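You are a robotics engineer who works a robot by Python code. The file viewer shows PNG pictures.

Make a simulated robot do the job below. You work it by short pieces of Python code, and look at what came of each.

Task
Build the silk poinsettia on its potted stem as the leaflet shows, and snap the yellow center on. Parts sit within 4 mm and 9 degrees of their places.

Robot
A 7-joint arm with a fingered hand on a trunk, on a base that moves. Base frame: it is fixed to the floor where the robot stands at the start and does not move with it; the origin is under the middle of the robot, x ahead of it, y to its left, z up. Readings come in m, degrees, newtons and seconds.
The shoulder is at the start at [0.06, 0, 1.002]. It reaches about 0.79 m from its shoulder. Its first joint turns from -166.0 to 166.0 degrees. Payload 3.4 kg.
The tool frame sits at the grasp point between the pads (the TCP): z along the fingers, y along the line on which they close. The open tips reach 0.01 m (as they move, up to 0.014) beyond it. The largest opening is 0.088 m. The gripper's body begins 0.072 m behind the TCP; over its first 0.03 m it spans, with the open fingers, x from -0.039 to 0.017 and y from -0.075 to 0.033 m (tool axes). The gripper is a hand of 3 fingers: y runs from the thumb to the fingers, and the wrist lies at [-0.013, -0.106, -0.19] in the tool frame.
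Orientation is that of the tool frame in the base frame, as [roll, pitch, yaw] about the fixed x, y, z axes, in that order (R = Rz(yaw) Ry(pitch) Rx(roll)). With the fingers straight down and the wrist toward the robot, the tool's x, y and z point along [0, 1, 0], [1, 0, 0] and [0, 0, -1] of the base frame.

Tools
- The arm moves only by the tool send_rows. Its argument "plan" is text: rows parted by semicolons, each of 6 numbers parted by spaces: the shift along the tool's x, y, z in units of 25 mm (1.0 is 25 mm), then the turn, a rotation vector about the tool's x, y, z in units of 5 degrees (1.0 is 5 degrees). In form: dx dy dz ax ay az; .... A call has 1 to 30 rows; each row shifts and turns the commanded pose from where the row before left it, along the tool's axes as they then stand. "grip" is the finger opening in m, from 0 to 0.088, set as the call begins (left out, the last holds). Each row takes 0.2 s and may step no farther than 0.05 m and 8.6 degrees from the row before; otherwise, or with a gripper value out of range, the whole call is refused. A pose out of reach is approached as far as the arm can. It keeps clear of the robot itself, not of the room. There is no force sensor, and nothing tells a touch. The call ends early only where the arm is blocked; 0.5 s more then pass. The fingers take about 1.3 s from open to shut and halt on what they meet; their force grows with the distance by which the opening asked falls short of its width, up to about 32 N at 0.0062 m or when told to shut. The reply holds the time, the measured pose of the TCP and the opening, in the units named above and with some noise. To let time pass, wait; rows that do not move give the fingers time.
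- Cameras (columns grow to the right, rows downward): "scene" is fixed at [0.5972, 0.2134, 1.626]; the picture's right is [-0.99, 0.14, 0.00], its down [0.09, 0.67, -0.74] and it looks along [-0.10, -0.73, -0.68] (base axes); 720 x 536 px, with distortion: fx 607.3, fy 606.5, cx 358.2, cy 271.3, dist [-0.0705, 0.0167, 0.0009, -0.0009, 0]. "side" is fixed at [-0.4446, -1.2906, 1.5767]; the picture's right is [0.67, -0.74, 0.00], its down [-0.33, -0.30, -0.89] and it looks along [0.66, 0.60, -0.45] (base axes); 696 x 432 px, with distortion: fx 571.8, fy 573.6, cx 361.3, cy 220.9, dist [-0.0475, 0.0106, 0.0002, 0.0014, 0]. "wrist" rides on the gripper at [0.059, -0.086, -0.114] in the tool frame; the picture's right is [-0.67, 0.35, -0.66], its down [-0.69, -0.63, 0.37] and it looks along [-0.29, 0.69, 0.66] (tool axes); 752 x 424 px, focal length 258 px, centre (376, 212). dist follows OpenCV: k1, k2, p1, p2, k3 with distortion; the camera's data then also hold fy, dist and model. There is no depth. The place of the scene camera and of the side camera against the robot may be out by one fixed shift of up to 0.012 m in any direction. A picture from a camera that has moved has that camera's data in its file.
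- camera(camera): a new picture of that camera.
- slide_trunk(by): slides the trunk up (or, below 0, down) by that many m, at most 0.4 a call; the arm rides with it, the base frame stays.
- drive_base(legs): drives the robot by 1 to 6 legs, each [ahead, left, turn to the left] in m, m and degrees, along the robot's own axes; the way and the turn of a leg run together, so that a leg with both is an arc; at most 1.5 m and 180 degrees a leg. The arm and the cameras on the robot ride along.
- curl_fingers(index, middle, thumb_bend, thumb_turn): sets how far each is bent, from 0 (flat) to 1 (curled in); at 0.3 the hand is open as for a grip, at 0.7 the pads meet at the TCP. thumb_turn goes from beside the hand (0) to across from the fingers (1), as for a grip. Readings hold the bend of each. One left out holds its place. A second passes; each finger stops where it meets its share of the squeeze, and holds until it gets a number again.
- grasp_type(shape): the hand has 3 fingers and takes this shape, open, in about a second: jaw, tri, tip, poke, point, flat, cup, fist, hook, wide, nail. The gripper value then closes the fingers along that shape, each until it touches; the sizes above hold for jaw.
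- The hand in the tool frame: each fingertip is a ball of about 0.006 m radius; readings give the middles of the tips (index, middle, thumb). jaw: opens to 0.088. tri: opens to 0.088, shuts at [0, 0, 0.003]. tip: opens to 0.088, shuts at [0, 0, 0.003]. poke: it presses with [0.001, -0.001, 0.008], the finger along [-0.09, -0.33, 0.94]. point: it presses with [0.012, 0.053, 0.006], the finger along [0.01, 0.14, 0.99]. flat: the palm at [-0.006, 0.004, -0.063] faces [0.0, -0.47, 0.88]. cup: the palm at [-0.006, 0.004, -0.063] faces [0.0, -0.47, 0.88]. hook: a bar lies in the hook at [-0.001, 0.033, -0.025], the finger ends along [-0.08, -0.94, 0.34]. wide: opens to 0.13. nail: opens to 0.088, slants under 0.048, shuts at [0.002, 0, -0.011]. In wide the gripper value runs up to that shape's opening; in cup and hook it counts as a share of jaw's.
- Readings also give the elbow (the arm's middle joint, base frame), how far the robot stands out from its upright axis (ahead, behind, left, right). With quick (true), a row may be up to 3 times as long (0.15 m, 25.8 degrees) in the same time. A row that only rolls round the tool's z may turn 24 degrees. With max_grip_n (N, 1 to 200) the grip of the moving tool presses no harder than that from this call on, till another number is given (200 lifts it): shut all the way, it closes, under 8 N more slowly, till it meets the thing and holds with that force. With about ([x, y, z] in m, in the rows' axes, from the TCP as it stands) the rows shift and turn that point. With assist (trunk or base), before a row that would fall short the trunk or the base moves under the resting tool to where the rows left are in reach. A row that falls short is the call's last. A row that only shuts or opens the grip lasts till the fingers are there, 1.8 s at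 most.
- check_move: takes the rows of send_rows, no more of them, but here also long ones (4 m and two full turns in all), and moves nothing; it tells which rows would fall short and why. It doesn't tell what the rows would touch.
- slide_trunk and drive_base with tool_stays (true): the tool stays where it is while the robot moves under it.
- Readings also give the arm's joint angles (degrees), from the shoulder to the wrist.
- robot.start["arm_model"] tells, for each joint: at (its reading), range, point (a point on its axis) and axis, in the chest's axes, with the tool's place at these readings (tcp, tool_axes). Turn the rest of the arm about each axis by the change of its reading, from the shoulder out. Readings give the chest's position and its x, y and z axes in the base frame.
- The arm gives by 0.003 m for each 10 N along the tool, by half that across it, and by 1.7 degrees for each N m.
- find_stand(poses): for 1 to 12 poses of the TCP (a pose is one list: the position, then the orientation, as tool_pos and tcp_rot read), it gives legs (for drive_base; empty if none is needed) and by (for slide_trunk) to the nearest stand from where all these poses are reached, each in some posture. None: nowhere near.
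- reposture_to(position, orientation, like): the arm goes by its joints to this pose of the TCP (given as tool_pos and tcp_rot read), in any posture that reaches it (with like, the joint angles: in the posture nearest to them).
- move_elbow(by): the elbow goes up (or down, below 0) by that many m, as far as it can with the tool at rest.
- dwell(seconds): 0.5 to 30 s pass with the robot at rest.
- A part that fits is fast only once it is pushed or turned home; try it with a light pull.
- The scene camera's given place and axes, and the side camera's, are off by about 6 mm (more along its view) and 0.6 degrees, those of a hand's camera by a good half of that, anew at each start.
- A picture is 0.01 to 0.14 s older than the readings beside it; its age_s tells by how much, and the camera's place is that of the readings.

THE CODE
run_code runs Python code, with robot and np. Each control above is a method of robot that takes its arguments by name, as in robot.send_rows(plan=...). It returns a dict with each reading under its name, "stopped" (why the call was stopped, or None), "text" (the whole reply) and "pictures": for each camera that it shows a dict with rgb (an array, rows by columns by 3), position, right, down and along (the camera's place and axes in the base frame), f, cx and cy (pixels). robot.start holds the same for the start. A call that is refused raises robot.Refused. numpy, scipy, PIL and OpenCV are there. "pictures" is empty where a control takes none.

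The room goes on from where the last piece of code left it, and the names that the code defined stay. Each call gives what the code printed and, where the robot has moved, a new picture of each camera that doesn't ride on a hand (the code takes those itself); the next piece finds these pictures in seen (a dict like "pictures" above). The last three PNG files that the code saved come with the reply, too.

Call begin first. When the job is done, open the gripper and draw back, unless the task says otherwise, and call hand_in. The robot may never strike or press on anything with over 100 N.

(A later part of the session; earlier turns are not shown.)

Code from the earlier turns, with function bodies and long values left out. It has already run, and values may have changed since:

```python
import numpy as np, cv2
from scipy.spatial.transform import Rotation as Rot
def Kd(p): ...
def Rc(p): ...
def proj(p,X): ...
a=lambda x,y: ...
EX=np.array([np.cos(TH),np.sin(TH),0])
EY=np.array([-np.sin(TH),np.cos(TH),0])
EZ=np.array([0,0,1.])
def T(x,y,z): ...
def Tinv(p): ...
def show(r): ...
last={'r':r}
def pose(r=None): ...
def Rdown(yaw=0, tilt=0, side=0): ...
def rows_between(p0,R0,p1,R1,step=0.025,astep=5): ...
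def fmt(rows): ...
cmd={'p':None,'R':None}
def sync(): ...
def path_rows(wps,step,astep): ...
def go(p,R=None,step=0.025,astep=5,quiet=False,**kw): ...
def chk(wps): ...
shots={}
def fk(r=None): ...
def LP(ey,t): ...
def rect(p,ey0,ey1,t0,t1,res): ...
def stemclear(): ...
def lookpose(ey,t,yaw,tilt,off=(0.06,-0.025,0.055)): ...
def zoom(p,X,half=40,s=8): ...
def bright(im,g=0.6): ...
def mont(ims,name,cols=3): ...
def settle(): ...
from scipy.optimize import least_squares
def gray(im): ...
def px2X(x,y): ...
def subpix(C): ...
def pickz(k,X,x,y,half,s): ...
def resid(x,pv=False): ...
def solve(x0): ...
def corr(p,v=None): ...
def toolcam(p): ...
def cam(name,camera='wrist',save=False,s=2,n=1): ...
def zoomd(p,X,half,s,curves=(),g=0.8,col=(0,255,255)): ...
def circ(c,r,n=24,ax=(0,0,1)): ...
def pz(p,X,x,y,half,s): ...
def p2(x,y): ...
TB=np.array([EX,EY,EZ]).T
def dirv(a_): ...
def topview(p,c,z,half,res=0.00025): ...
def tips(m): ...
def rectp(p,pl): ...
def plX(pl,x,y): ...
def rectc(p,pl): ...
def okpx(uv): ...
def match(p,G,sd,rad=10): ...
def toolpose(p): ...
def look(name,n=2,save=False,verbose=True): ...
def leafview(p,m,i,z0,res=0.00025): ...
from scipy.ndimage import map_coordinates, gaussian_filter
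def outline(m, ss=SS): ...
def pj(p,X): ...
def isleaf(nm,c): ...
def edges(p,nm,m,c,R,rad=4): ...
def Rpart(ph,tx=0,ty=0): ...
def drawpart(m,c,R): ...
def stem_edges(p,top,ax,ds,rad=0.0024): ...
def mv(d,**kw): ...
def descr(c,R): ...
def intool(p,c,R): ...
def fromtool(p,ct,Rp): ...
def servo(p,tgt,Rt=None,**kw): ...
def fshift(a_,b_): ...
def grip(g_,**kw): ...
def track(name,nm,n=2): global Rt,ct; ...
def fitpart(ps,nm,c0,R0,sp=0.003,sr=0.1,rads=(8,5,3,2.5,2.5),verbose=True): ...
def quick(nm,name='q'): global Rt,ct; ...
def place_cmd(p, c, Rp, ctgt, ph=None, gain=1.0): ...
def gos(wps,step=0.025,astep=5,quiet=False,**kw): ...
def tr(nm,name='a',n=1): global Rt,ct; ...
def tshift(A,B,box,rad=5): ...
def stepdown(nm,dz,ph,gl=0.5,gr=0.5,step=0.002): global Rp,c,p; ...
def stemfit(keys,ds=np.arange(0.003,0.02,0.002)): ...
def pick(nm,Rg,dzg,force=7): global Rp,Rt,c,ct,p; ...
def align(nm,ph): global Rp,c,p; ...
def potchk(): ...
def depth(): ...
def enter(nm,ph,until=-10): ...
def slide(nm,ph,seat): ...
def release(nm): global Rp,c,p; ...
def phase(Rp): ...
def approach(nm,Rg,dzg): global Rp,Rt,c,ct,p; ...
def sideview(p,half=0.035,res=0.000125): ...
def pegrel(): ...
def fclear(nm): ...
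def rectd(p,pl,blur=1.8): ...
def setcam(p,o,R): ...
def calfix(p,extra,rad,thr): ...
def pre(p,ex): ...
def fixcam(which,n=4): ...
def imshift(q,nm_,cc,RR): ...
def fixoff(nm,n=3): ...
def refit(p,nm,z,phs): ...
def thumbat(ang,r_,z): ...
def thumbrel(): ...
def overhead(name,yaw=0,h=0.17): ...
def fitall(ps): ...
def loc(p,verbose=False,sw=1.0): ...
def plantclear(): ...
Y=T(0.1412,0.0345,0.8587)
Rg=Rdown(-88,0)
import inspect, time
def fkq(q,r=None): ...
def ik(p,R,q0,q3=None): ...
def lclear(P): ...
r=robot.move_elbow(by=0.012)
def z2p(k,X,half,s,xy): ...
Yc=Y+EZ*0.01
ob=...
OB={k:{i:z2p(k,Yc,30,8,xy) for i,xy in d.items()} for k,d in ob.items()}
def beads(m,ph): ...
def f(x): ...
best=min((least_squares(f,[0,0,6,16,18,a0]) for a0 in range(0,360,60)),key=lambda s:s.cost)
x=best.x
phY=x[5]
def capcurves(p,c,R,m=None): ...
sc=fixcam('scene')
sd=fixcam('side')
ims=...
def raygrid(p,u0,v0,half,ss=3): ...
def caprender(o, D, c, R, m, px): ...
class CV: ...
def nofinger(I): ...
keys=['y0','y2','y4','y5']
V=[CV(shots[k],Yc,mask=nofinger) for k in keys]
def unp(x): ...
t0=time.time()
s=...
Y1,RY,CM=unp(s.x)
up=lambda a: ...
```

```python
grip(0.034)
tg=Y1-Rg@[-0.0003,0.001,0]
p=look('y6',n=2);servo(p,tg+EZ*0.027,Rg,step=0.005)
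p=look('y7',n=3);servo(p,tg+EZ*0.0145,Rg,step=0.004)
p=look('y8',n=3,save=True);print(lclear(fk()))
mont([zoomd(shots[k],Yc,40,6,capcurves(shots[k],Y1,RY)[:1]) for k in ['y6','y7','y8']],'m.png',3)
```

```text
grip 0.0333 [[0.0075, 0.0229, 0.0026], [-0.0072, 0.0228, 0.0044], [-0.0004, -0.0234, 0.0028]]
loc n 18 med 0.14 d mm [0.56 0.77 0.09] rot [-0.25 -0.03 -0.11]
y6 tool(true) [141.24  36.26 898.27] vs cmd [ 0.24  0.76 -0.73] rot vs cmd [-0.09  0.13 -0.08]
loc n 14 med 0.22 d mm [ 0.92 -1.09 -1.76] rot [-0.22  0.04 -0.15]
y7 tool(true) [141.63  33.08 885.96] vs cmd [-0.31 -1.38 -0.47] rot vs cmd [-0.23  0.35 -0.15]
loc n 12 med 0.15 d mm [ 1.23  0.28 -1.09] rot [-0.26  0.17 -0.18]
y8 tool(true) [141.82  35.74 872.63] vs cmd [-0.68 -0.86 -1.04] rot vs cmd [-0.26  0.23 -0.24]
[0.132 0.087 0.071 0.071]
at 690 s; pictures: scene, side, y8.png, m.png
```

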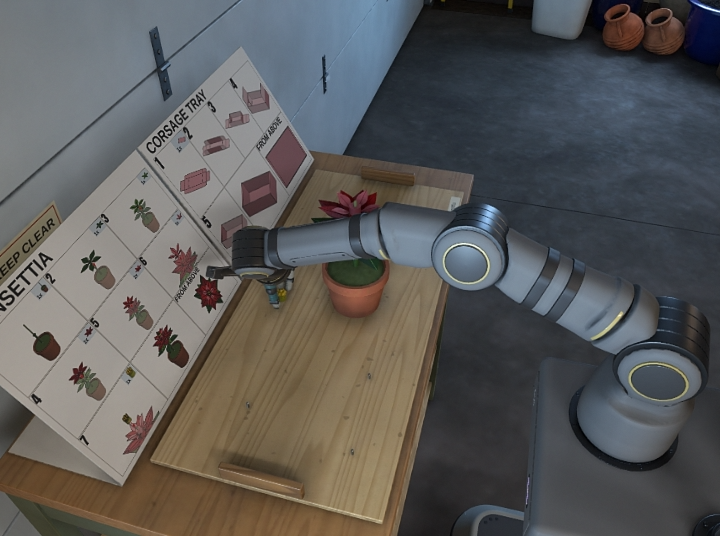

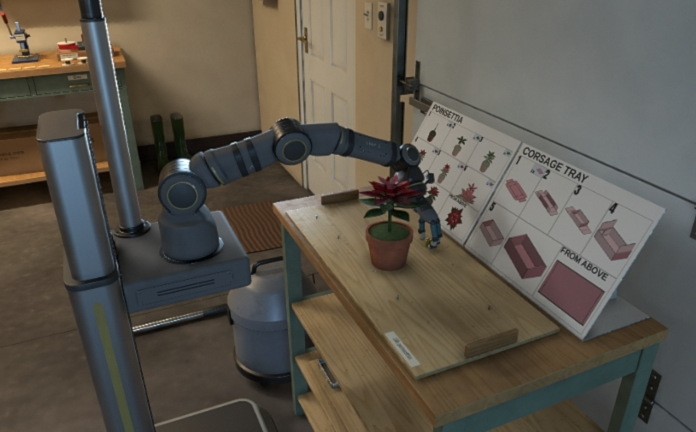

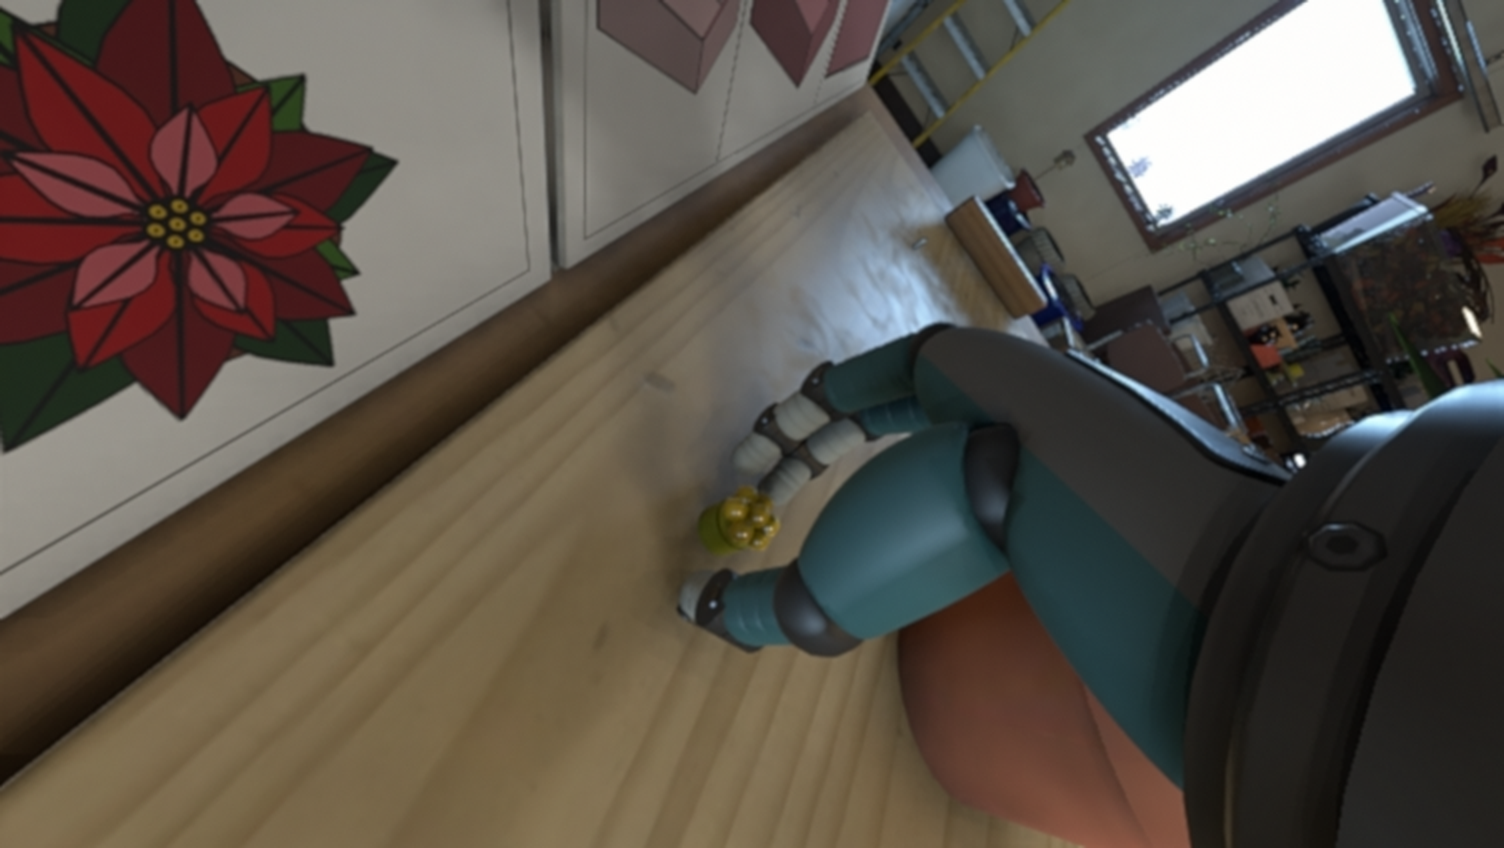

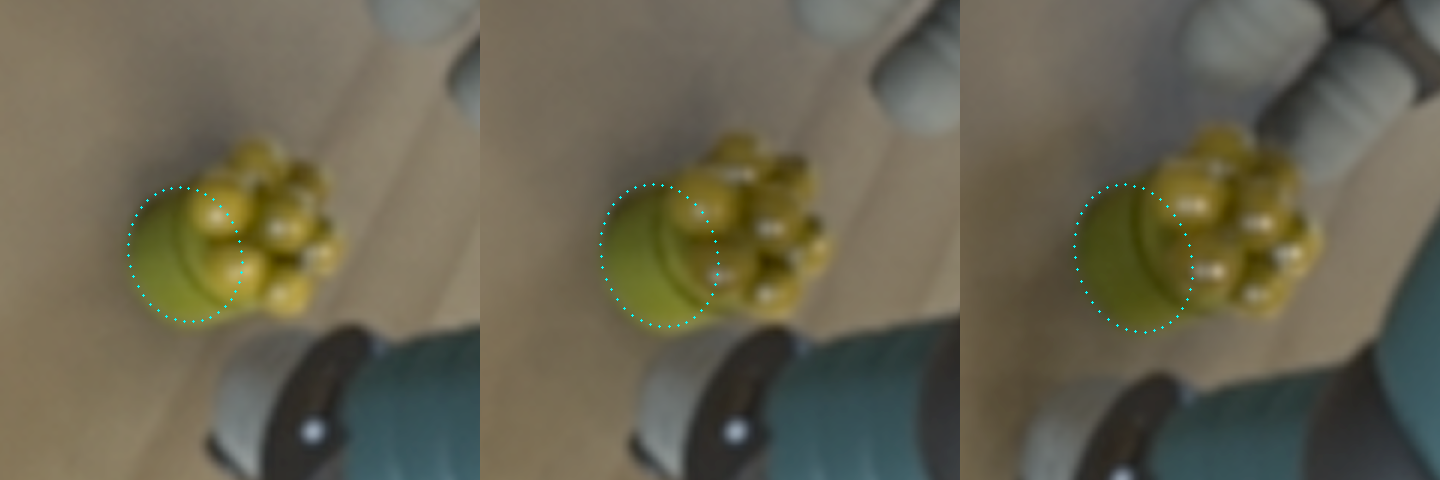

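```python
def caprender(o,D,c,R,m,px):
    o_=R.T@(o-c);D_=D@R;r=m['r'];z0,z1=0,m['h']
    t0=(z0-o_[2])/D_[:,2];t1=(z1-o_[2])/D_[:,2];ta,tb=np.minimum(t0,t1),np.maximum(t0,t1)
    a=D_[:,0]**2+D_[:,1]**2;tc=-(o_[0]*D_[:,0]+o_[1]*D_[:,1])/a;t=np.clip(tc,ta,tb)
    rr=np.hypot(o_[0]+t*D_[:,0],o_[1]+t*D_[:,1]);al=np.clip((r-rr)/px+0.5,0,1)
    rc=np.hypot(o_[0]+tc*D_[:,0],o_[1]+tc*D_[:,1]);te=tc-np.sqrt(np.maximum(r*r-rc*rc,0)/a)
    zt=o_[2]+te*D_[:,2];top=np.clip((zt-z1)/px+0.5,0,1);th=np.maximum(te,ta)
    n=np.clip(np.c_[o_[0]+te*D_[:,0],o_[1]+te*D_[:,1]]/r,-1,1)
    F=np.zeros((len(D),18));A=al.copy()
    F[:,0]=al*(1-top);F[:,1:3]=n*F[:,:1];F[:,3]=F[:,0]*n[:,0]*n[:,1];F[:,4]=F[:,0]*n[:,0]**2;F[:,5]=al*top
    F[:,15]=al*np.exp(-((zt-m['hg'])/0.0006)**2);F[:,16]=F[:,0]*np.clip((zt-m['hg'])/0.001+0.5,0,1);F[:,17]=F[:,0]*zt/0.01
    B=beads(m,0)
    for i in np.argsort(-np.linalg.norm(B-o_,axis=1)):
        r=m['rs'];t=D_@(B[i]-o_);q=o_+t[:,None]*D_-B[i];dd=np.linalg.norm(q,axis=1);a_=np.clip((r-dd)/px+0.5,0,1);h_=np.sqrt(np.maximum(r*r-dd*dd,0));n_=np.clip((q-h_[:,None]*D_)/r,-1,1)
        a_=a_*((t-h_<th+0.003)|(al<0.5))
        F*=(1-a_)[:,None];F[:,6]+=a_;F[:,7:10]+=a_[:,None]*n_;F[:,10:13]+=a_[:,None]*n_*n_[:,[1,2,0]];F[:,13:15]+=a_[:,None]*n_[:,:2]**2;A=A+(1-A)*a_
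    return F,A
def lsq(f,x0,h,it=6,fs=5):
    x=np.array(x0,float);h=np.broadcast_to(h,x.shape)
    for _ in range(it):
        r=f(x);J=np.stack([(f(x+h[i]*np.eye(len(x))[i])-f(x-h[i]*np.eye(len(x))[i]))/2/h[i] for i in range(len(x))],1)
        w=1/np.sqrt(1+(r/fs)**2);dx=-np.linalg.solve((J*w[:,None]).T@J+1e-6*np.eye(len(x)),(J*w[:,None]).T@r);x+=np.clip(dx*1.2,-8*h,8*h)
        if np.all(abs(dx)<h*0.08): break
    return x,np.mean(abs(f(x)))
keys=['y0','y2','y4','y5','y7','y8']
V=[CV(shots[k],Yc,half=26,mask=nofinger) for k in keys]
def unp(x): return Y+TB@np.r_[x[:2]*1e-3,0],Rpart(x[2]*10),dict(r=x[3]*1e-3,h=0.013,hg=x[4]*1e-3,rb=x[5]*1e-3,zb=x[6]*1e-3,zc=x[7]*1e-3,rs=x[8]*1e-3)
x,e=lsq(lambda x:np.concatenate([v.res(*unp(x)) for v in V]),[0.7,-0.2,1.86,7.6,9.5,6.3,16,19,3.1],0.1,8);print(x.round(2),e)
Y1,RY,CM=unp(x)
up=lambda a,s=4.5:cv2.resize(bright(a,0.8),None,fx=s,fy=s,interpolation=cv2.INTER_CUBIC)
mont([up(v.I) for v in V]+[up(v.res(Y1,RY,CM,True)) for v in V],'m.png',6)
for v,k in zip(V,keys):
    x,e=lsq(lambda x:v.res(Y1+TB@np.r_[x[:2]*1e-3,0],RY,CM),[0,0],0.1);print(k,x.round(2))
print(Tinv(Y1),intool(shots['y8'],Y1,RY)[0]*1000)
```

```text
[ 0.57 -0.67  1.97  7.82  9.98  6.36 15.65 18.95  2.93] 2.4990245932958586
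y0 [-0.24 -0.38]
y2 [-0.24 -0.13]
y4 [-0.04 -0.35]
y5 [0.01 0.27]
y7 [0.04 0.21]
y8 [ 0.18 -0.15]
[0.1418 0.0338 0.8587] [-0.1515  1.9052 13.9272]
at 690 s; pictures: m.png
```

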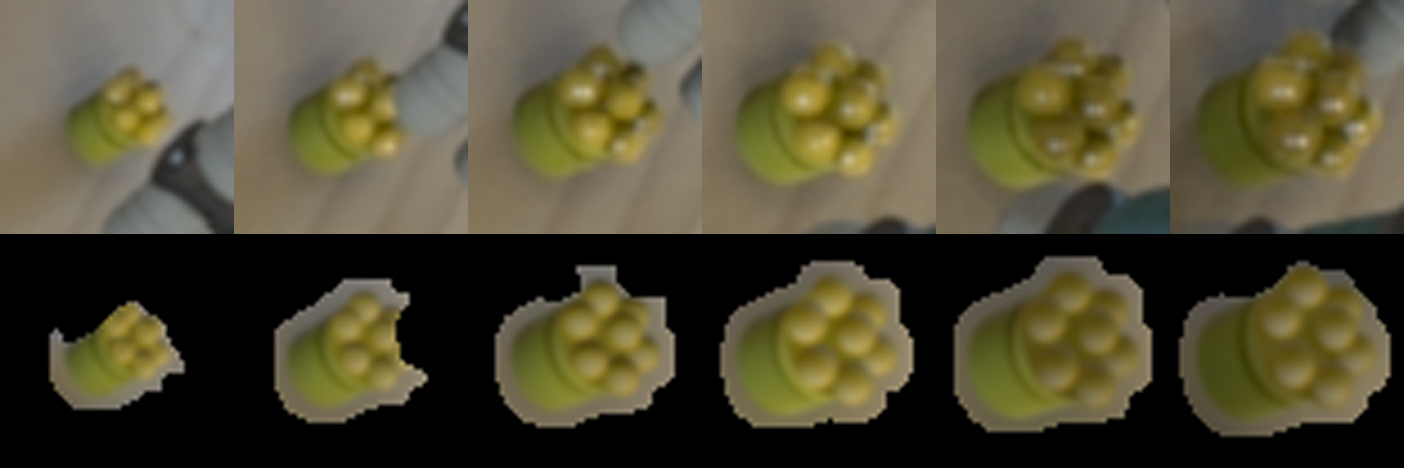

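```python
tg=Y1-Rg@[-0.0003,0.001,0]
servo(shots['y8'],tg+EZ*0.0113,Rg,step=0.0015);p=look('y9',n=3)
def capfit(p,c,R,dof='xy',mask=nofinger,half=26,it=6,v=None):
    v=v or CV(p,c+R[:,2]*0.01,half=half,mask=mask)
    al=(c-p['position']);al/=np.linalg.norm(al)
    def un(x):
        if dof=='xy': return c+TB@np.r_[x[:2]*1e-3,0],R@Rot.from_rotvec([0,0,x[2]*0.1]).as_matrix()
        if dof=='xyr': return c+TB@np.r_[x[:2]*1e-3,0],R@Rot.from_rotvec(np.r_[x[3:5],x[2]]*0.1).as_matrix()
        if dof=='all': return c+TB@np.r_[x[:2],x[5]]*1e-3,R@Rot.from_rotvec(np.r_[x[3:5],x[2]]*0.1).as_matrix()
    x,e=lsq(lambda x:v.res(*un(x),CM),np.zeros({'xy':3,'xyr':5,'all':6}[dof]),0.12,it);c1,R1=un(x)
    print('  cap',dof,(Tinv(c1)*1000).round(2),'axis',np.degrees(TB.T@R1[:,2])[:2].round(1),'ph',round(phase(R1),1),'e',round(e,2),'in tool',(intool(p,c1,R1)[0]*1000).round(2));last['v']=v
    return c1,R1
c,Rp=capfit(p,Y1,RY);capfit(p,Y1,RY,'xyr');capfit(p,Y1,RY,'all')
```

```text
loc n 12 med 0.25 d mm [2.17 0.53 0.61] rot [-0.29  0.24 -0.19]
y9 tool(true) [142.49  34.78 870.98] vs cmd [-0.22 -0.92 -0.06] rot vs cmd [-0.3   0.24 -0.32]
  cap xy [141.74  33.64 858.7 ] axis [0. 0.] ph 20.3 e 3.08 in tool [-0.78  1.1  12.28]
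  cap xyr [141.78  34.1  858.7 ] axis [-0.2 -1.7] ph 20.6 e 3.05 in tool [-0.73  0.64 12.28]
  cap all [141.76  34.07 858.7 ] axis [-0.1 -1.6] ph 20.6 e 3.05 in tool [-0.74  0.68 12.28]
at 691 s; pictures: scene, side
```

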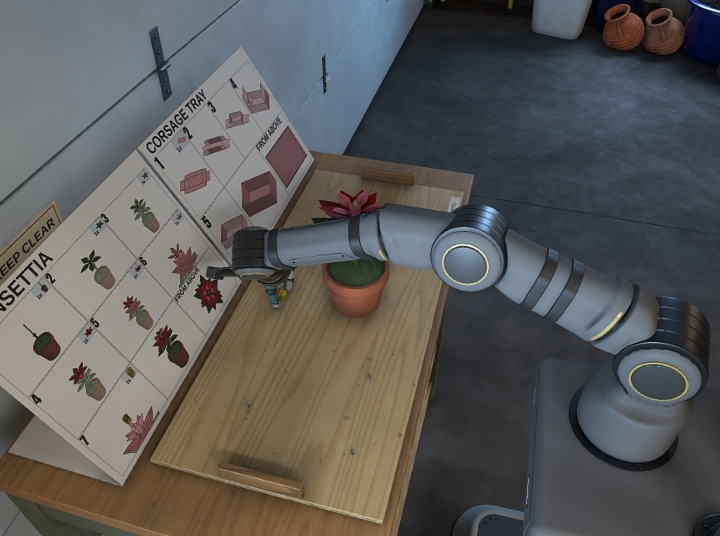

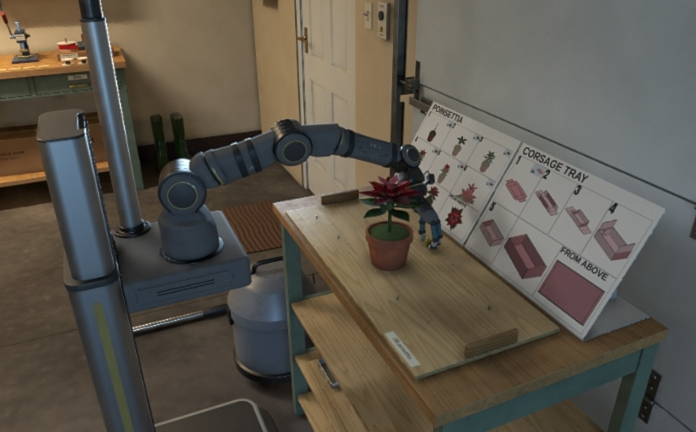

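```python
mv([-0.0003,0,-0.0013],quiet=True);settle();p=look('y10',n=3);c,Rp=capfit(p,Y1,RY)
grip(0.0,max_grip_n=6);settle();p=look('y11',n=3);c,Rp=capfit(p,c,Rp,'xyr');print(last['r']['grip_width'],last['r']['fingertips'])
sc=fixcam('scene');sd=fixcam('side')
mont([zoomd(shots[k],Yc,40,6,capcurves(shots[k],Y1,RY)[:1]) for k in ['y10','y11']]+[zoomd(q,Yc,24,10) for q in (sc,sd)],'m.png',2)
```

```text
loc n 11 med 0.2 d mm [ 1.14 -0.47 -0.74] rot [-0.27  0.19 -0.2 ]
y10 tool(true) [141.82  34.73 869.34] vs cmd [-0.59 -0.97 -0.41] rot vs cmd [-0.33  0.21 -0.33]
  cap xy [141.88  33.71 858.7 ] axis [0. 0.] ph 20.4 e 2.97 in tool [ 0.02  1.01 10.64]
grip 0.0069 [[0.0067, 0.0116, 0.0036], [-0.0063, 0.0077, 0.0037], [0.0006, -0.0114, 0.0029]]
loc n 11 med 0.15 d mm [ 1.09 -0.43 -0.4 ] rot [-0.22  0.24 -0.18]
y11 tool(true) [141.66  34.95 869.85] vs cmd [-0.75 -0.75  0.11] rot vs cmd [-0.28  0.26 -0.31]
  cap xyr [142.72  36.15 858.7 ] axis [ 2.9 -9.5] ph 23.0 e 3.66 in tool [ 1.11 -1.16 11.15]
0.0069 [[0.0067, 0.0116, 0.0036], [-0.0063, 0.0077, 0.0037], [0.0006, -0.0114, 0.0029]]
at 695 s; pictures: scene, side, m.png
```

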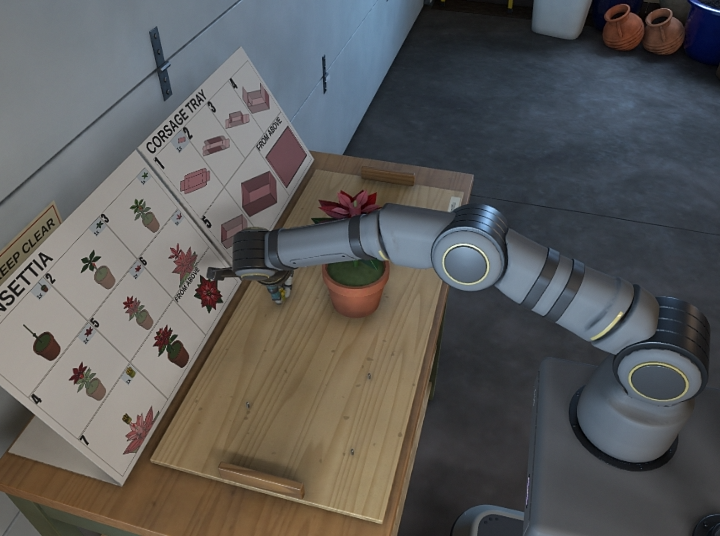

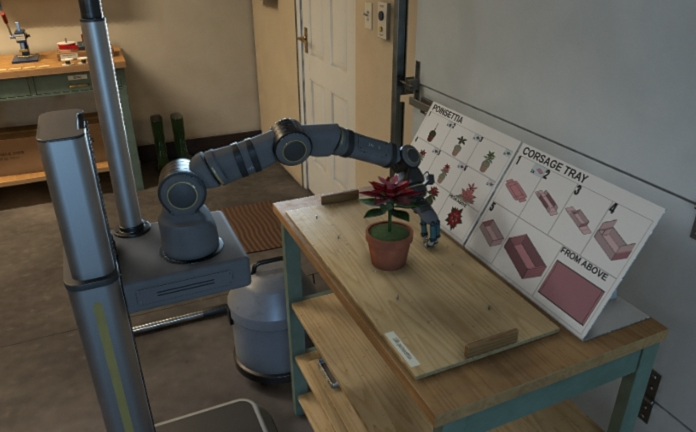

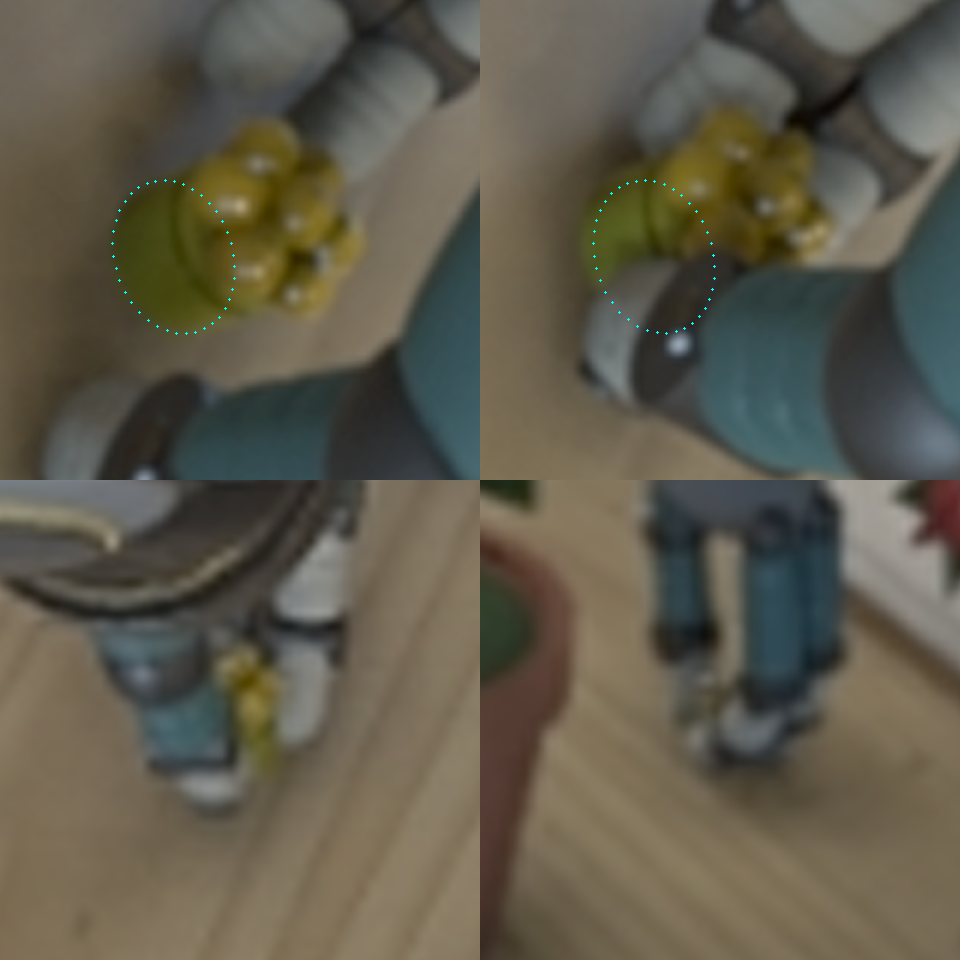

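```python
robot.dwell(seconds=1.5);settle();print(last['r']['grip_width'],last['r']['fingertips'])
grip(0.026);p=look('y12',n=3);c,Rp=capfit(p,Y1+EX*0.001,RY);capfit(p,c,Rp,'xyr')
mont([zoomd(shots[k],Yc,40,6,capcurves(shots[k],Y1,RY)[:1]) for k in ['y10','y11','y12']],'m.png',3)
```

```text
0.0088 [[0.0066, 0.0103, 0.0022], [-0.0063, 0.0077, 0.0037], [-0.0005, -0.0107, 0.0024]]
grip 0.0251 [[0.0061, 0.018, 0.003], [-0.0075, 0.0187, 0.0042], [-0.0011, -0.0205, 0.0033]]
loc n 10 med 0.14 d mm [ 0.9  -0.49 -0.44] rot [-0.21  0.15 -0.18]
y12 tool(true) [141.67  34.84 869.49] vs cmd [-0.74 -0.86 -0.25] rot vs cmd [-0.26  0.17 -0.31]
  cap xy [143.76  35.24 858.7 ] axis [0. 0.] ph 30.1 e 3.55 in tool [ 2.09 -0.32 10.8 ]
  cap xyr [143.55  35.7  858.7 ] axis [ 0.7 -1.6] ph 30.4 e 3.48 in tool [ 1.9  -0.79 10.8 ]
at 698 s; pictures: scene, side, m.png
```

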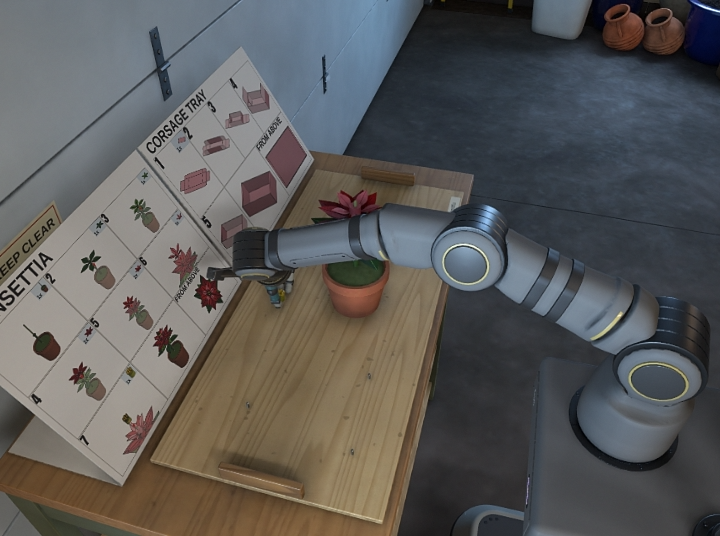

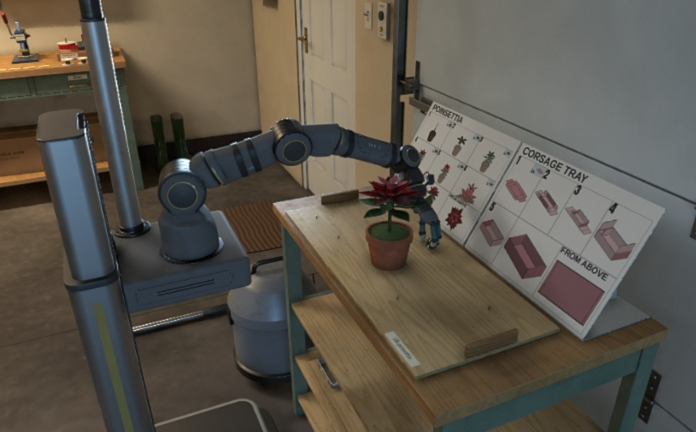

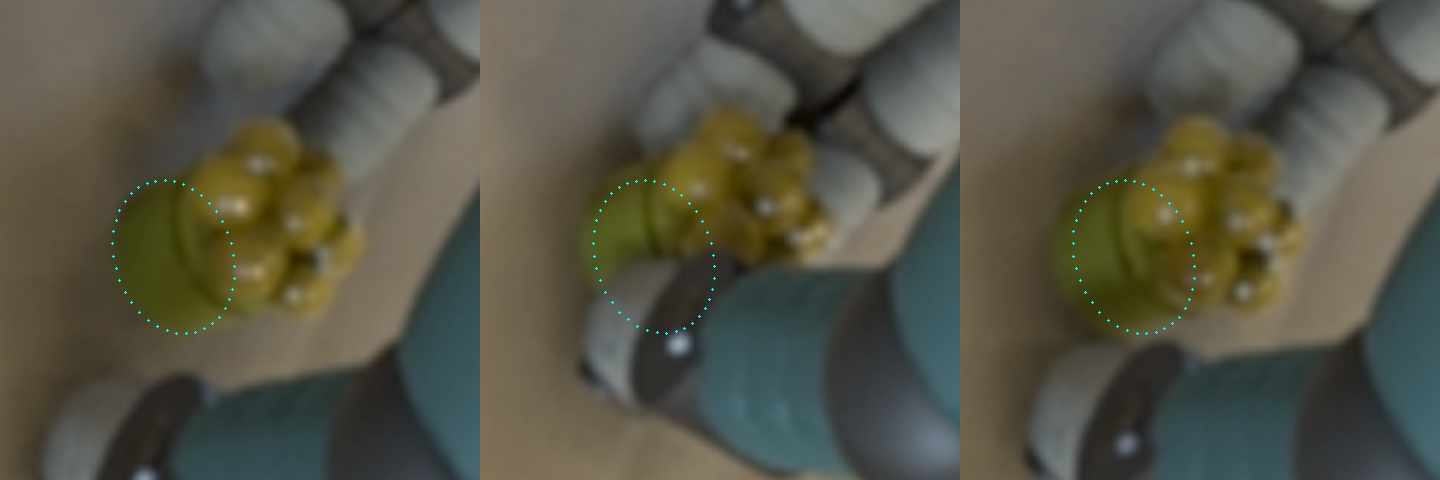

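```python
Y2,RY2=c.copy(),Rp.copy()
tg=Y2-Rg@[-0.0008,0.0008,0]+EZ*0.0109
servo(p,tg,Rg,step=0.0015);p=look('y13',n=3);c,Rp=capfit(p,Y2,RY2)
e=intool(p,c,Rp)[0]-[-0.0008,0.0008,0.0109]
if np.hypot(*e[:2])>0.0006:
    go(cmd['p']+Rg@np.r_[e[:2],0]*0.9,quiet=True);settle();p=look('y13',n=3);c,Rp=capfit(p,Y2,RY2)
grip(0.0125,max_grip_n=10);p=look('y14',n=3)
mont([zoomd(shots[k],Yc,40,6,capcurves(shots[k],Y2,RY2)[:1]) for k in ['y13','y14']],'m.png',2)
```

```text
loc n 12 med 0.23 d mm [0.85 0.7  0.06] rot [-0.11  0.08 -0.04]
y13 tool(true) [144.82  36.15 869.17] vs cmd [-0.44 -0.77 -0.68] rot vs cmd [-0.33  0.07 -0.42]
  cap xy [143.85  35.16 858.7 ] axis [0. 0.] ph 30.5 e 3.61 in tool [-1.02  0.95 10.47]
grip 0.0124 [[0.0072, 0.0117, 0.0042], [-0.0067, 0.0113, 0.0039], [-0.0005, -0.0105, 0.0028]]
loc n 13 med 0.21 d mm [0.86 0.77 0.06] rot [-0.11  0.1  -0.06]
y14 tool(true) [144.99  36.39 868.92] vs cmd [-0.28 -0.53 -0.92] rot vs cmd [-0.29  0.08 -0.43]
at 702 s; pictures: scene, side, m.png
```

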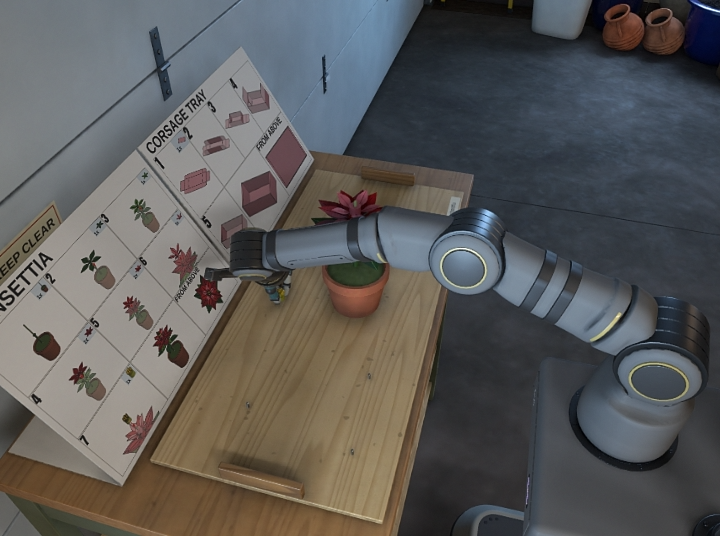

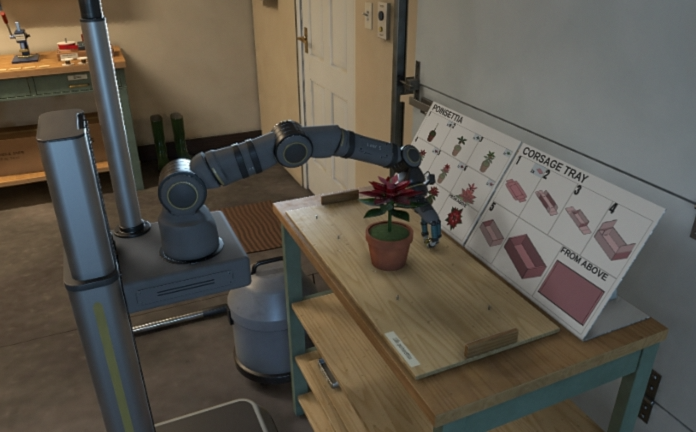

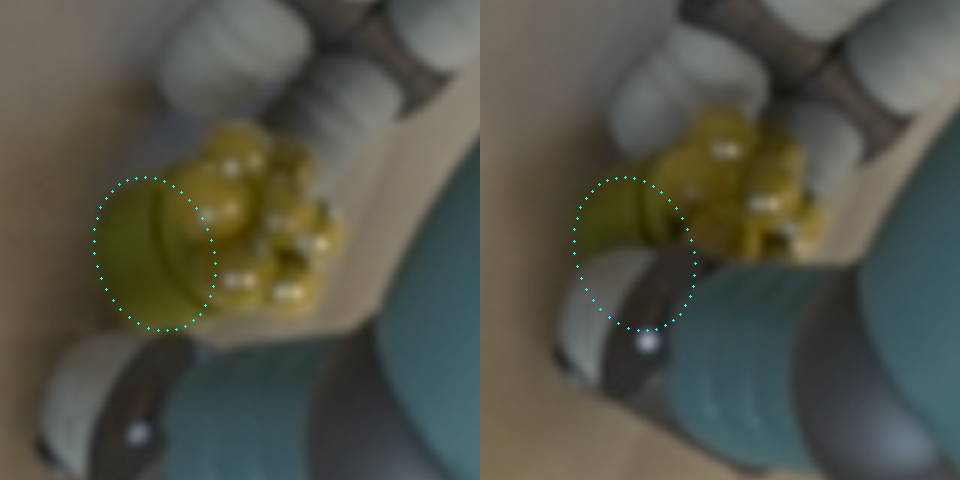

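```python
u0,v0=proj(shots['y14'],Yc)[0]
poly=np.array([(70,300),(105,252),(150,240),(220,243),(238,258),(372,258),(400,170),(480,60),(700,60),(700,700),(40,700)])/6+[u0-40,v0-40]
THM=np.ones((424,752),np.uint8);cv2.fillPoly(THM,[np.round(poly).astype(np.int32)],0)
def heldview(p,c,R,half=26,lum=0.0):
    v=CV(p,c+R[:,2]*0.01,half=half);I=v.I.copy()
    yl=I[...,1]-I[...,2];v.I0=I
    v.I=np.stack([yl,(I[...,0]-I[...,1])*0.3,I[...,1]*lum],-1);v.W=THM[v.v-half:v.v+half,v.u-half:v.u+half].astype(float);return v
def hfit(p,c,R,dof='xy'):
    return capfit(p,c,R,dof,v=heldview(p,c,R))
print('check on y13');hfit(shots['y13'],Y2,RY2);hfit(shots['y13'],Y2,RY2,'xyr')
p=shots['y14'];c,Rp=hfit(p,Y2-EY*0.0012,RY2);v=last['v'];m1=v.res(c,Rp,CM,True);c_,R_=hfit(p,c,Rp,'xyr')
ct,Rt=intool(p,c,Rp)
mv([0,0,0.004],step=0.001,quiet=True);settle();p=look('y15',n=3);print(last['r']['grip_width'],last['r']['fingertips'])
c,Rp=hfit(p,*fromtool(p,ct,Rt));hfit(p,c,Rp,'xyr')
def handzoom(k,cur=True):
    q=toolcam(shots[k]);return zoomd(q,np.array([0,0.001,0.001]),40,6,capcurves(q,ct,Rt) if cur else ())
mont([handzoom('y14'),handzoom('y15'),handzoom('y14',0),handzoom('y15',0)],'m.png',2)
```

```text
check on y13
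  cap xy [143.31  35.13 858.7 ] axis [0. 0.] ph 28.9 e 0.45 in tool [-1.56  0.96 10.47]
  cap xyr [143.5   35.46 858.7 ] axis [-1.1 -2. ] ph 29.0 e 0.45 in tool [-1.36  0.63 10.47]
  cap xy [143.76  33.46 858.7 ] axis [0. 0.] ph 25.2 e 0.54 in tool [-1.34  2.88 10.22]
  cap xyr [144.02  34.06 858.7 ] axis [-1.6 -3.2] ph 25.1 e 0.54 in tool [-1.06  2.29 10.22]
loc n 13 med 0.22 d mm [ 1.88  1.03 -0.79] rot [-0.19  0.11 -0.16]
y15 tool(true) [144.49  35.72 872.31] vs cmd [-0.78 -1.2  -1.54] rot vs cmd [-0.28  0.03 -0.4 ]
0.011 [[0.0072, 0.0117, 0.0042], [-0.0067, 0.0113, 0.0039], [0.0011, -0.0116, 0.0022]]
  cap xy [144.37  33.66 862.09] axis [-0.1 -0. ] ph 26.4 e 0.6 in tool [-0.21  2.04 10.22]
  cap xyr [143.84  34.82 862.09] axis [ 1.4 -6.2] ph 24.6 e 0.57 in tool [-0.71  0.87 10.22]
at 704 s; pictures: scene, side, m.png
```

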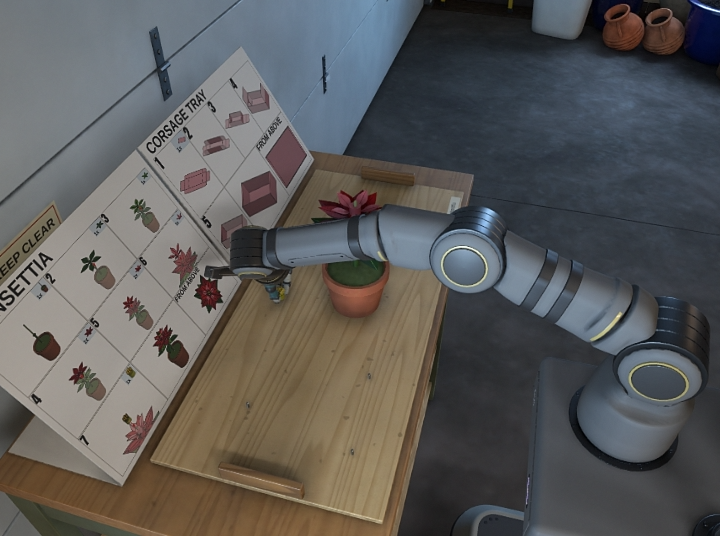

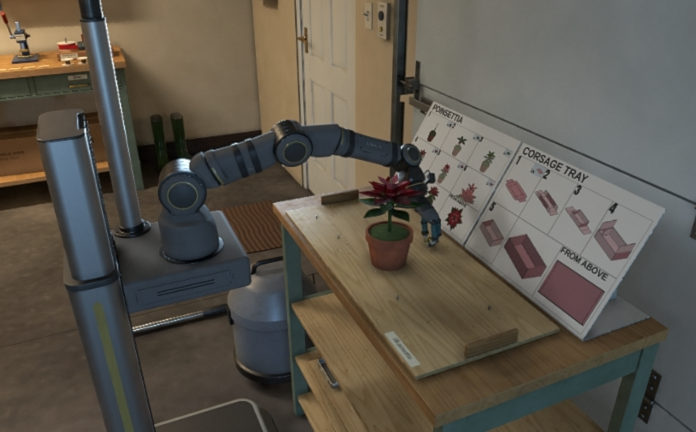

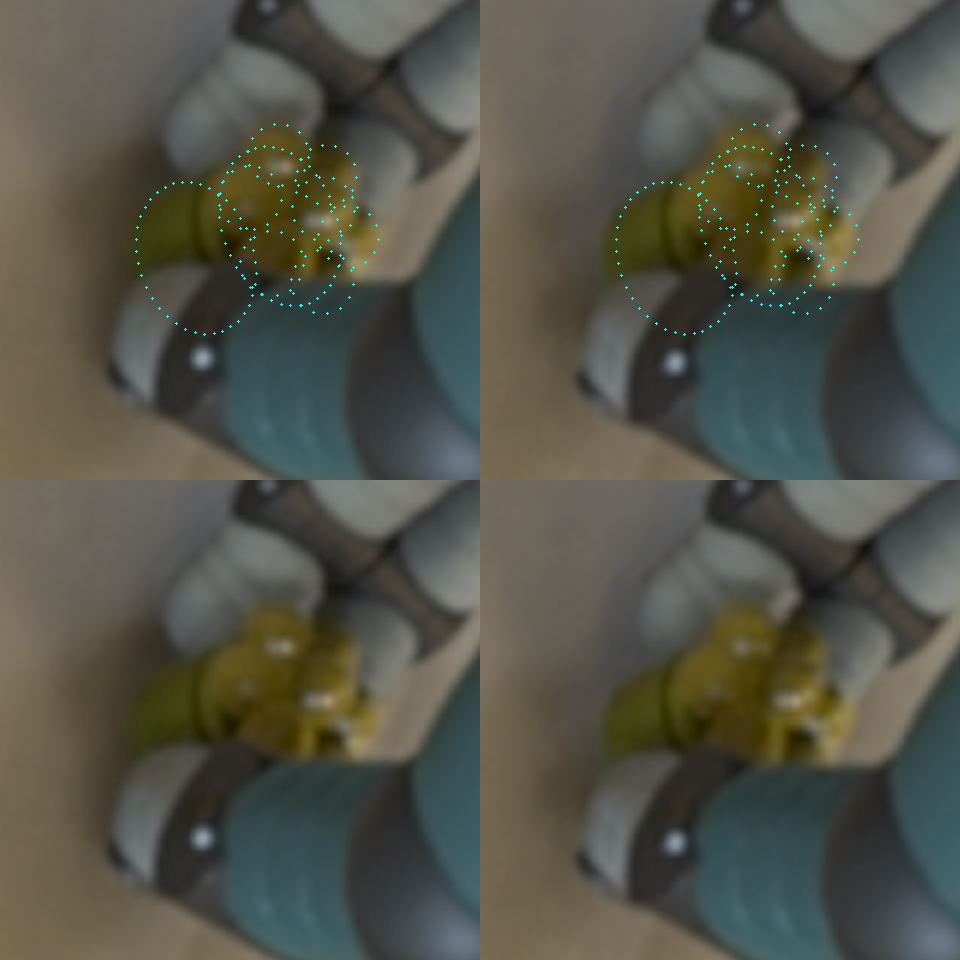

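```python
def capshift(a_,b_):
    out=[]
    for nm_,(x0,y0,x1,y1) in BOX.items():
        A=shots[a_]['rgb'].astype(np.float32);B=shots[b_]['rgb'].astype(np.float32)
        if nm_=='cap': A=A[...,1]-A[...,2];B=B[...,1]-B[...,2]
        else: A=A[...,1];B=B[...,1]
        m_=subpix(cv2.matchTemplate(B[y0-5:y1+5,x0-5:x1+5].copy(),A[y0:y1,x0:x1].copy(),cv2.TM_CCOEFF_NORMED));out.append((nm_,None if m_ is None else np.round([m_[0]-5,m_[1]-5],2).tolist()))
    return out
uu,vv=proj(toolcam(shots['y15']),np.array([0,0.001,0.001]))[0];print(uu,vv)
bx=lambda x0,y0,x1,y1:tuple(int(round(a)) for a in (uu-40+x0/6,vv-40+y0/6,uu-40+x1/6,vv-40+y1/6))
BOX={'cap':bx(120,115,385,255),'thumb':bx(150,310,250,400),'idx':bx(200,10,330,100),'mid':bx(370,60,470,170)}
mv([0,0,0.003],step=0.001,quiet=True)
for i in range(8):
    settle();cam('w%d'%i,n=1);print(round(last['r']['time_s'],1),last['r']['grip_width'],(np.array(last['r']['fingertips'])*1000).ravel().round(1),capshift('y15','w%d'%i))
mont([handzoom('w0',0),handzoom('w7',0)],'m.png',2)
```

```text
371.41842070899855 260.2120533609451
705.7 0.0105 [  7.2  11.7   4.2  -6.7  11.3   3.9  -0.8 -12.7   2.7] [('cap', [-0.58, 0.78]), ('thumb', [-0.01, 0.75]), ('idx', [0.34, -0.4]), ('mid', [-0.12, 0.12])]
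706.2 0.0105 [  7.2  11.7   4.2  -6.7  11.3   3.9  -0.8 -12.7   2.7] [('cap', [-0.57, 0.77]), ('thumb', [0.0, 0.76]), ('idx', [0.32, -0.39]), ('mid', [-0.11, 0.11])]
706.7 0.0105 [  7.2  11.7   4.2  -6.7  11.3   3.9  -0.8 -12.7   2.7] [('cap', [-0.59, 0.73]), ('thumb', [-0.0, 0.75]), ('idx', [0.33, -0.39]), ('mid', [-0.12, 0.13])]
707.2 0.0105 [  7.2  11.7   4.2  -6.7  11.3   3.9  -0.8 -12.7   2.7] [('cap', [-0.59, 0.77]), ('thumb', [-0.01, 0.76]), ('idx', [0.34, -0.41]), ('mid', [-0.11, 0.11])]
707.7 0.0105 [  7.2  11.7   4.2  -6.7  11.3   3.9  -0.8 -12.7   2.7] [('cap', [-0.59, 0.76]), ('thumb', [0.0, 0.75]), ('idx', [0.35, -0.4]), ('mid', [-0.11, 0.12])]
708.2 0.0105 [  7.2  11.7   4.2  -6.7  11.3   3.9  -0.8 -12.7   2.7] [('cap', [-0.61, 0.75]), ('thumb', [-0.01, 0.76]), ('idx', [0.33, -0.4]), ('mid', [-0.13, 0.13])]
708.8 0.0105 [  7.2  11.7   4.2  -6.7  11.3   3.9  -0.8 -12.7   2.7] [('cap', [-0.57, 0.74]), ('thumb', [-0.01, 0.75]), ('idx', [0.33, -0.39]), ('mid', [-0.12, 0.12])]
709.3 0.0105 [  7.2  11.7   4.2  -6.7  11.3   3.9  -0.8 -12.7   2.7] [('cap', [-0.57, 0.76]), ('thumb', [-0.0, 0.74]), ('idx', [0.33, -0.4]), ('mid', [-0.13, 0.12])]
at 709 s; pictures: scene, side, m.png
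```

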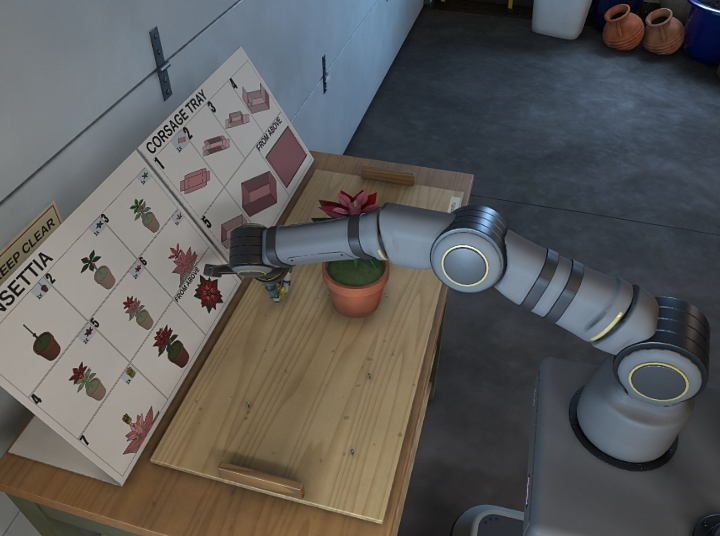

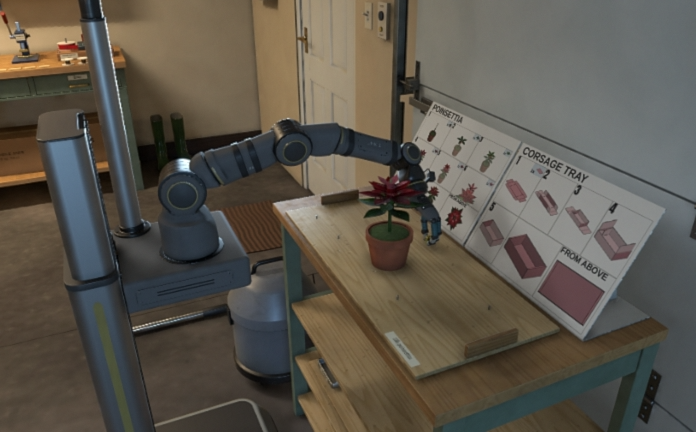

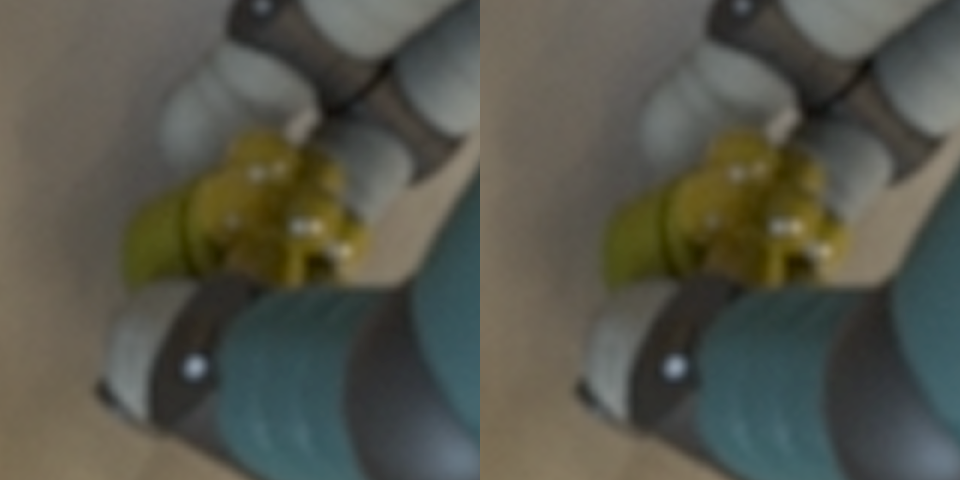

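```python
grip(0.0092,max_grip_n=9)
for i in range(6):
    settle();cam('w%d'%i,n=1);print(round(last['r']['time_s'],1),last['r']['grip_width'],(np.array(last['r']['fingertips'])*1000).ravel().round(1),capshift('y15','w%d'%i))
p=look('y16',n=3);c,Rp=hfit(p,*fromtool(p,ct,Rt));hfit(p,c,Rp,'xyr')
mont([handzoom('y14',0),handzoom('y15',0),handzoom('y16',0)],'m.png',3)
```

```text
grip 0.0103 [[0.007, 0.0116, 0.0031], [-0.0077, 0.0103, 0.0028], [0.0011, -0.0086, 0.0016]]
711.2 0.0104 [  7.   11.6   3.1  -7.7  10.3   2.8   0.5 -10.5   1.6] [('cap', [0.9, -0.95]), ('thumb', [1.44, -2.13]), ('idx', [0.04, -0.03]), ('mid', [0.25, 0.95])]
711.7 0.0106 [  7.   11.6   3.1  -7.7  10.3   2.8   0.5 -10.5   1.6] [('cap', [0.69, -1.08]), ('thumb', [1.21, -1.07]), ('idx', [-0.22, 0.8]), ('mid', [0.18, 0.96])]
712.2 0.0101 [  7.   11.6   3.1  -7.8  11.    2.5   0.5 -10.5   1.6] [('cap', [0.85, -1.14]), ('thumb', [1.53, -2.45]), ('idx', [-0.06, 0.22]), ('mid', [-0.01, 1.0])]
712.7 0.0093 [  8.1  10.7   3.1  -7.8  11.    2.5   0.5 -10.5   1.6] [('cap', [0.31, -0.95]), ('thumb', [1.13, -2.13]), ('idx', [-0.37, -0.04]), ('mid', [-0.35, 0.76])]
713.2 0.0116 [  7.2  12.1   3.3  -7.2  11.7   3.    0.5 -10.5   1.6] [('cap', [0.64, -1.27]), ('thumb', [1.01, -0.85]), ('idx', [0.46, -0.27]), ('mid', [0.31, -0.07])]
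713.7 0.0099 [ 7.7 10.5  4.  -7.4 11.5  2.9 -0.7 -9.2  1.9] [('cap', [1.41, -1.62]), ('thumb', [1.91, -3.12]), ('idx', [-0.09, 0.19]), ('mid', [0.59, 1.95])]
loc n 15 med 0.19 d mm [ 0.84  0.75 -1.34] rot [-0.27  0.01 -0.15]
y16 tool(true) [144.59  36.04 876.06] vs cmd [-0.67 -0.88 -0.79] rot vs cmd [-0.28 -0.07 -0.38]
  cap xy [143.94  32.34 865.84] axis [-0.1 -0. ] ph 23.1 e 0.77 in tool [-0.82  3.67 10.23]
  cap xyr [143.79  33.58 865.84] axis [ 0.2 -7.7] ph 20.6 e 0.73 in tool [-0.93  2.43 10.22]
at 714 s; pictures: scene, side, m.png
```

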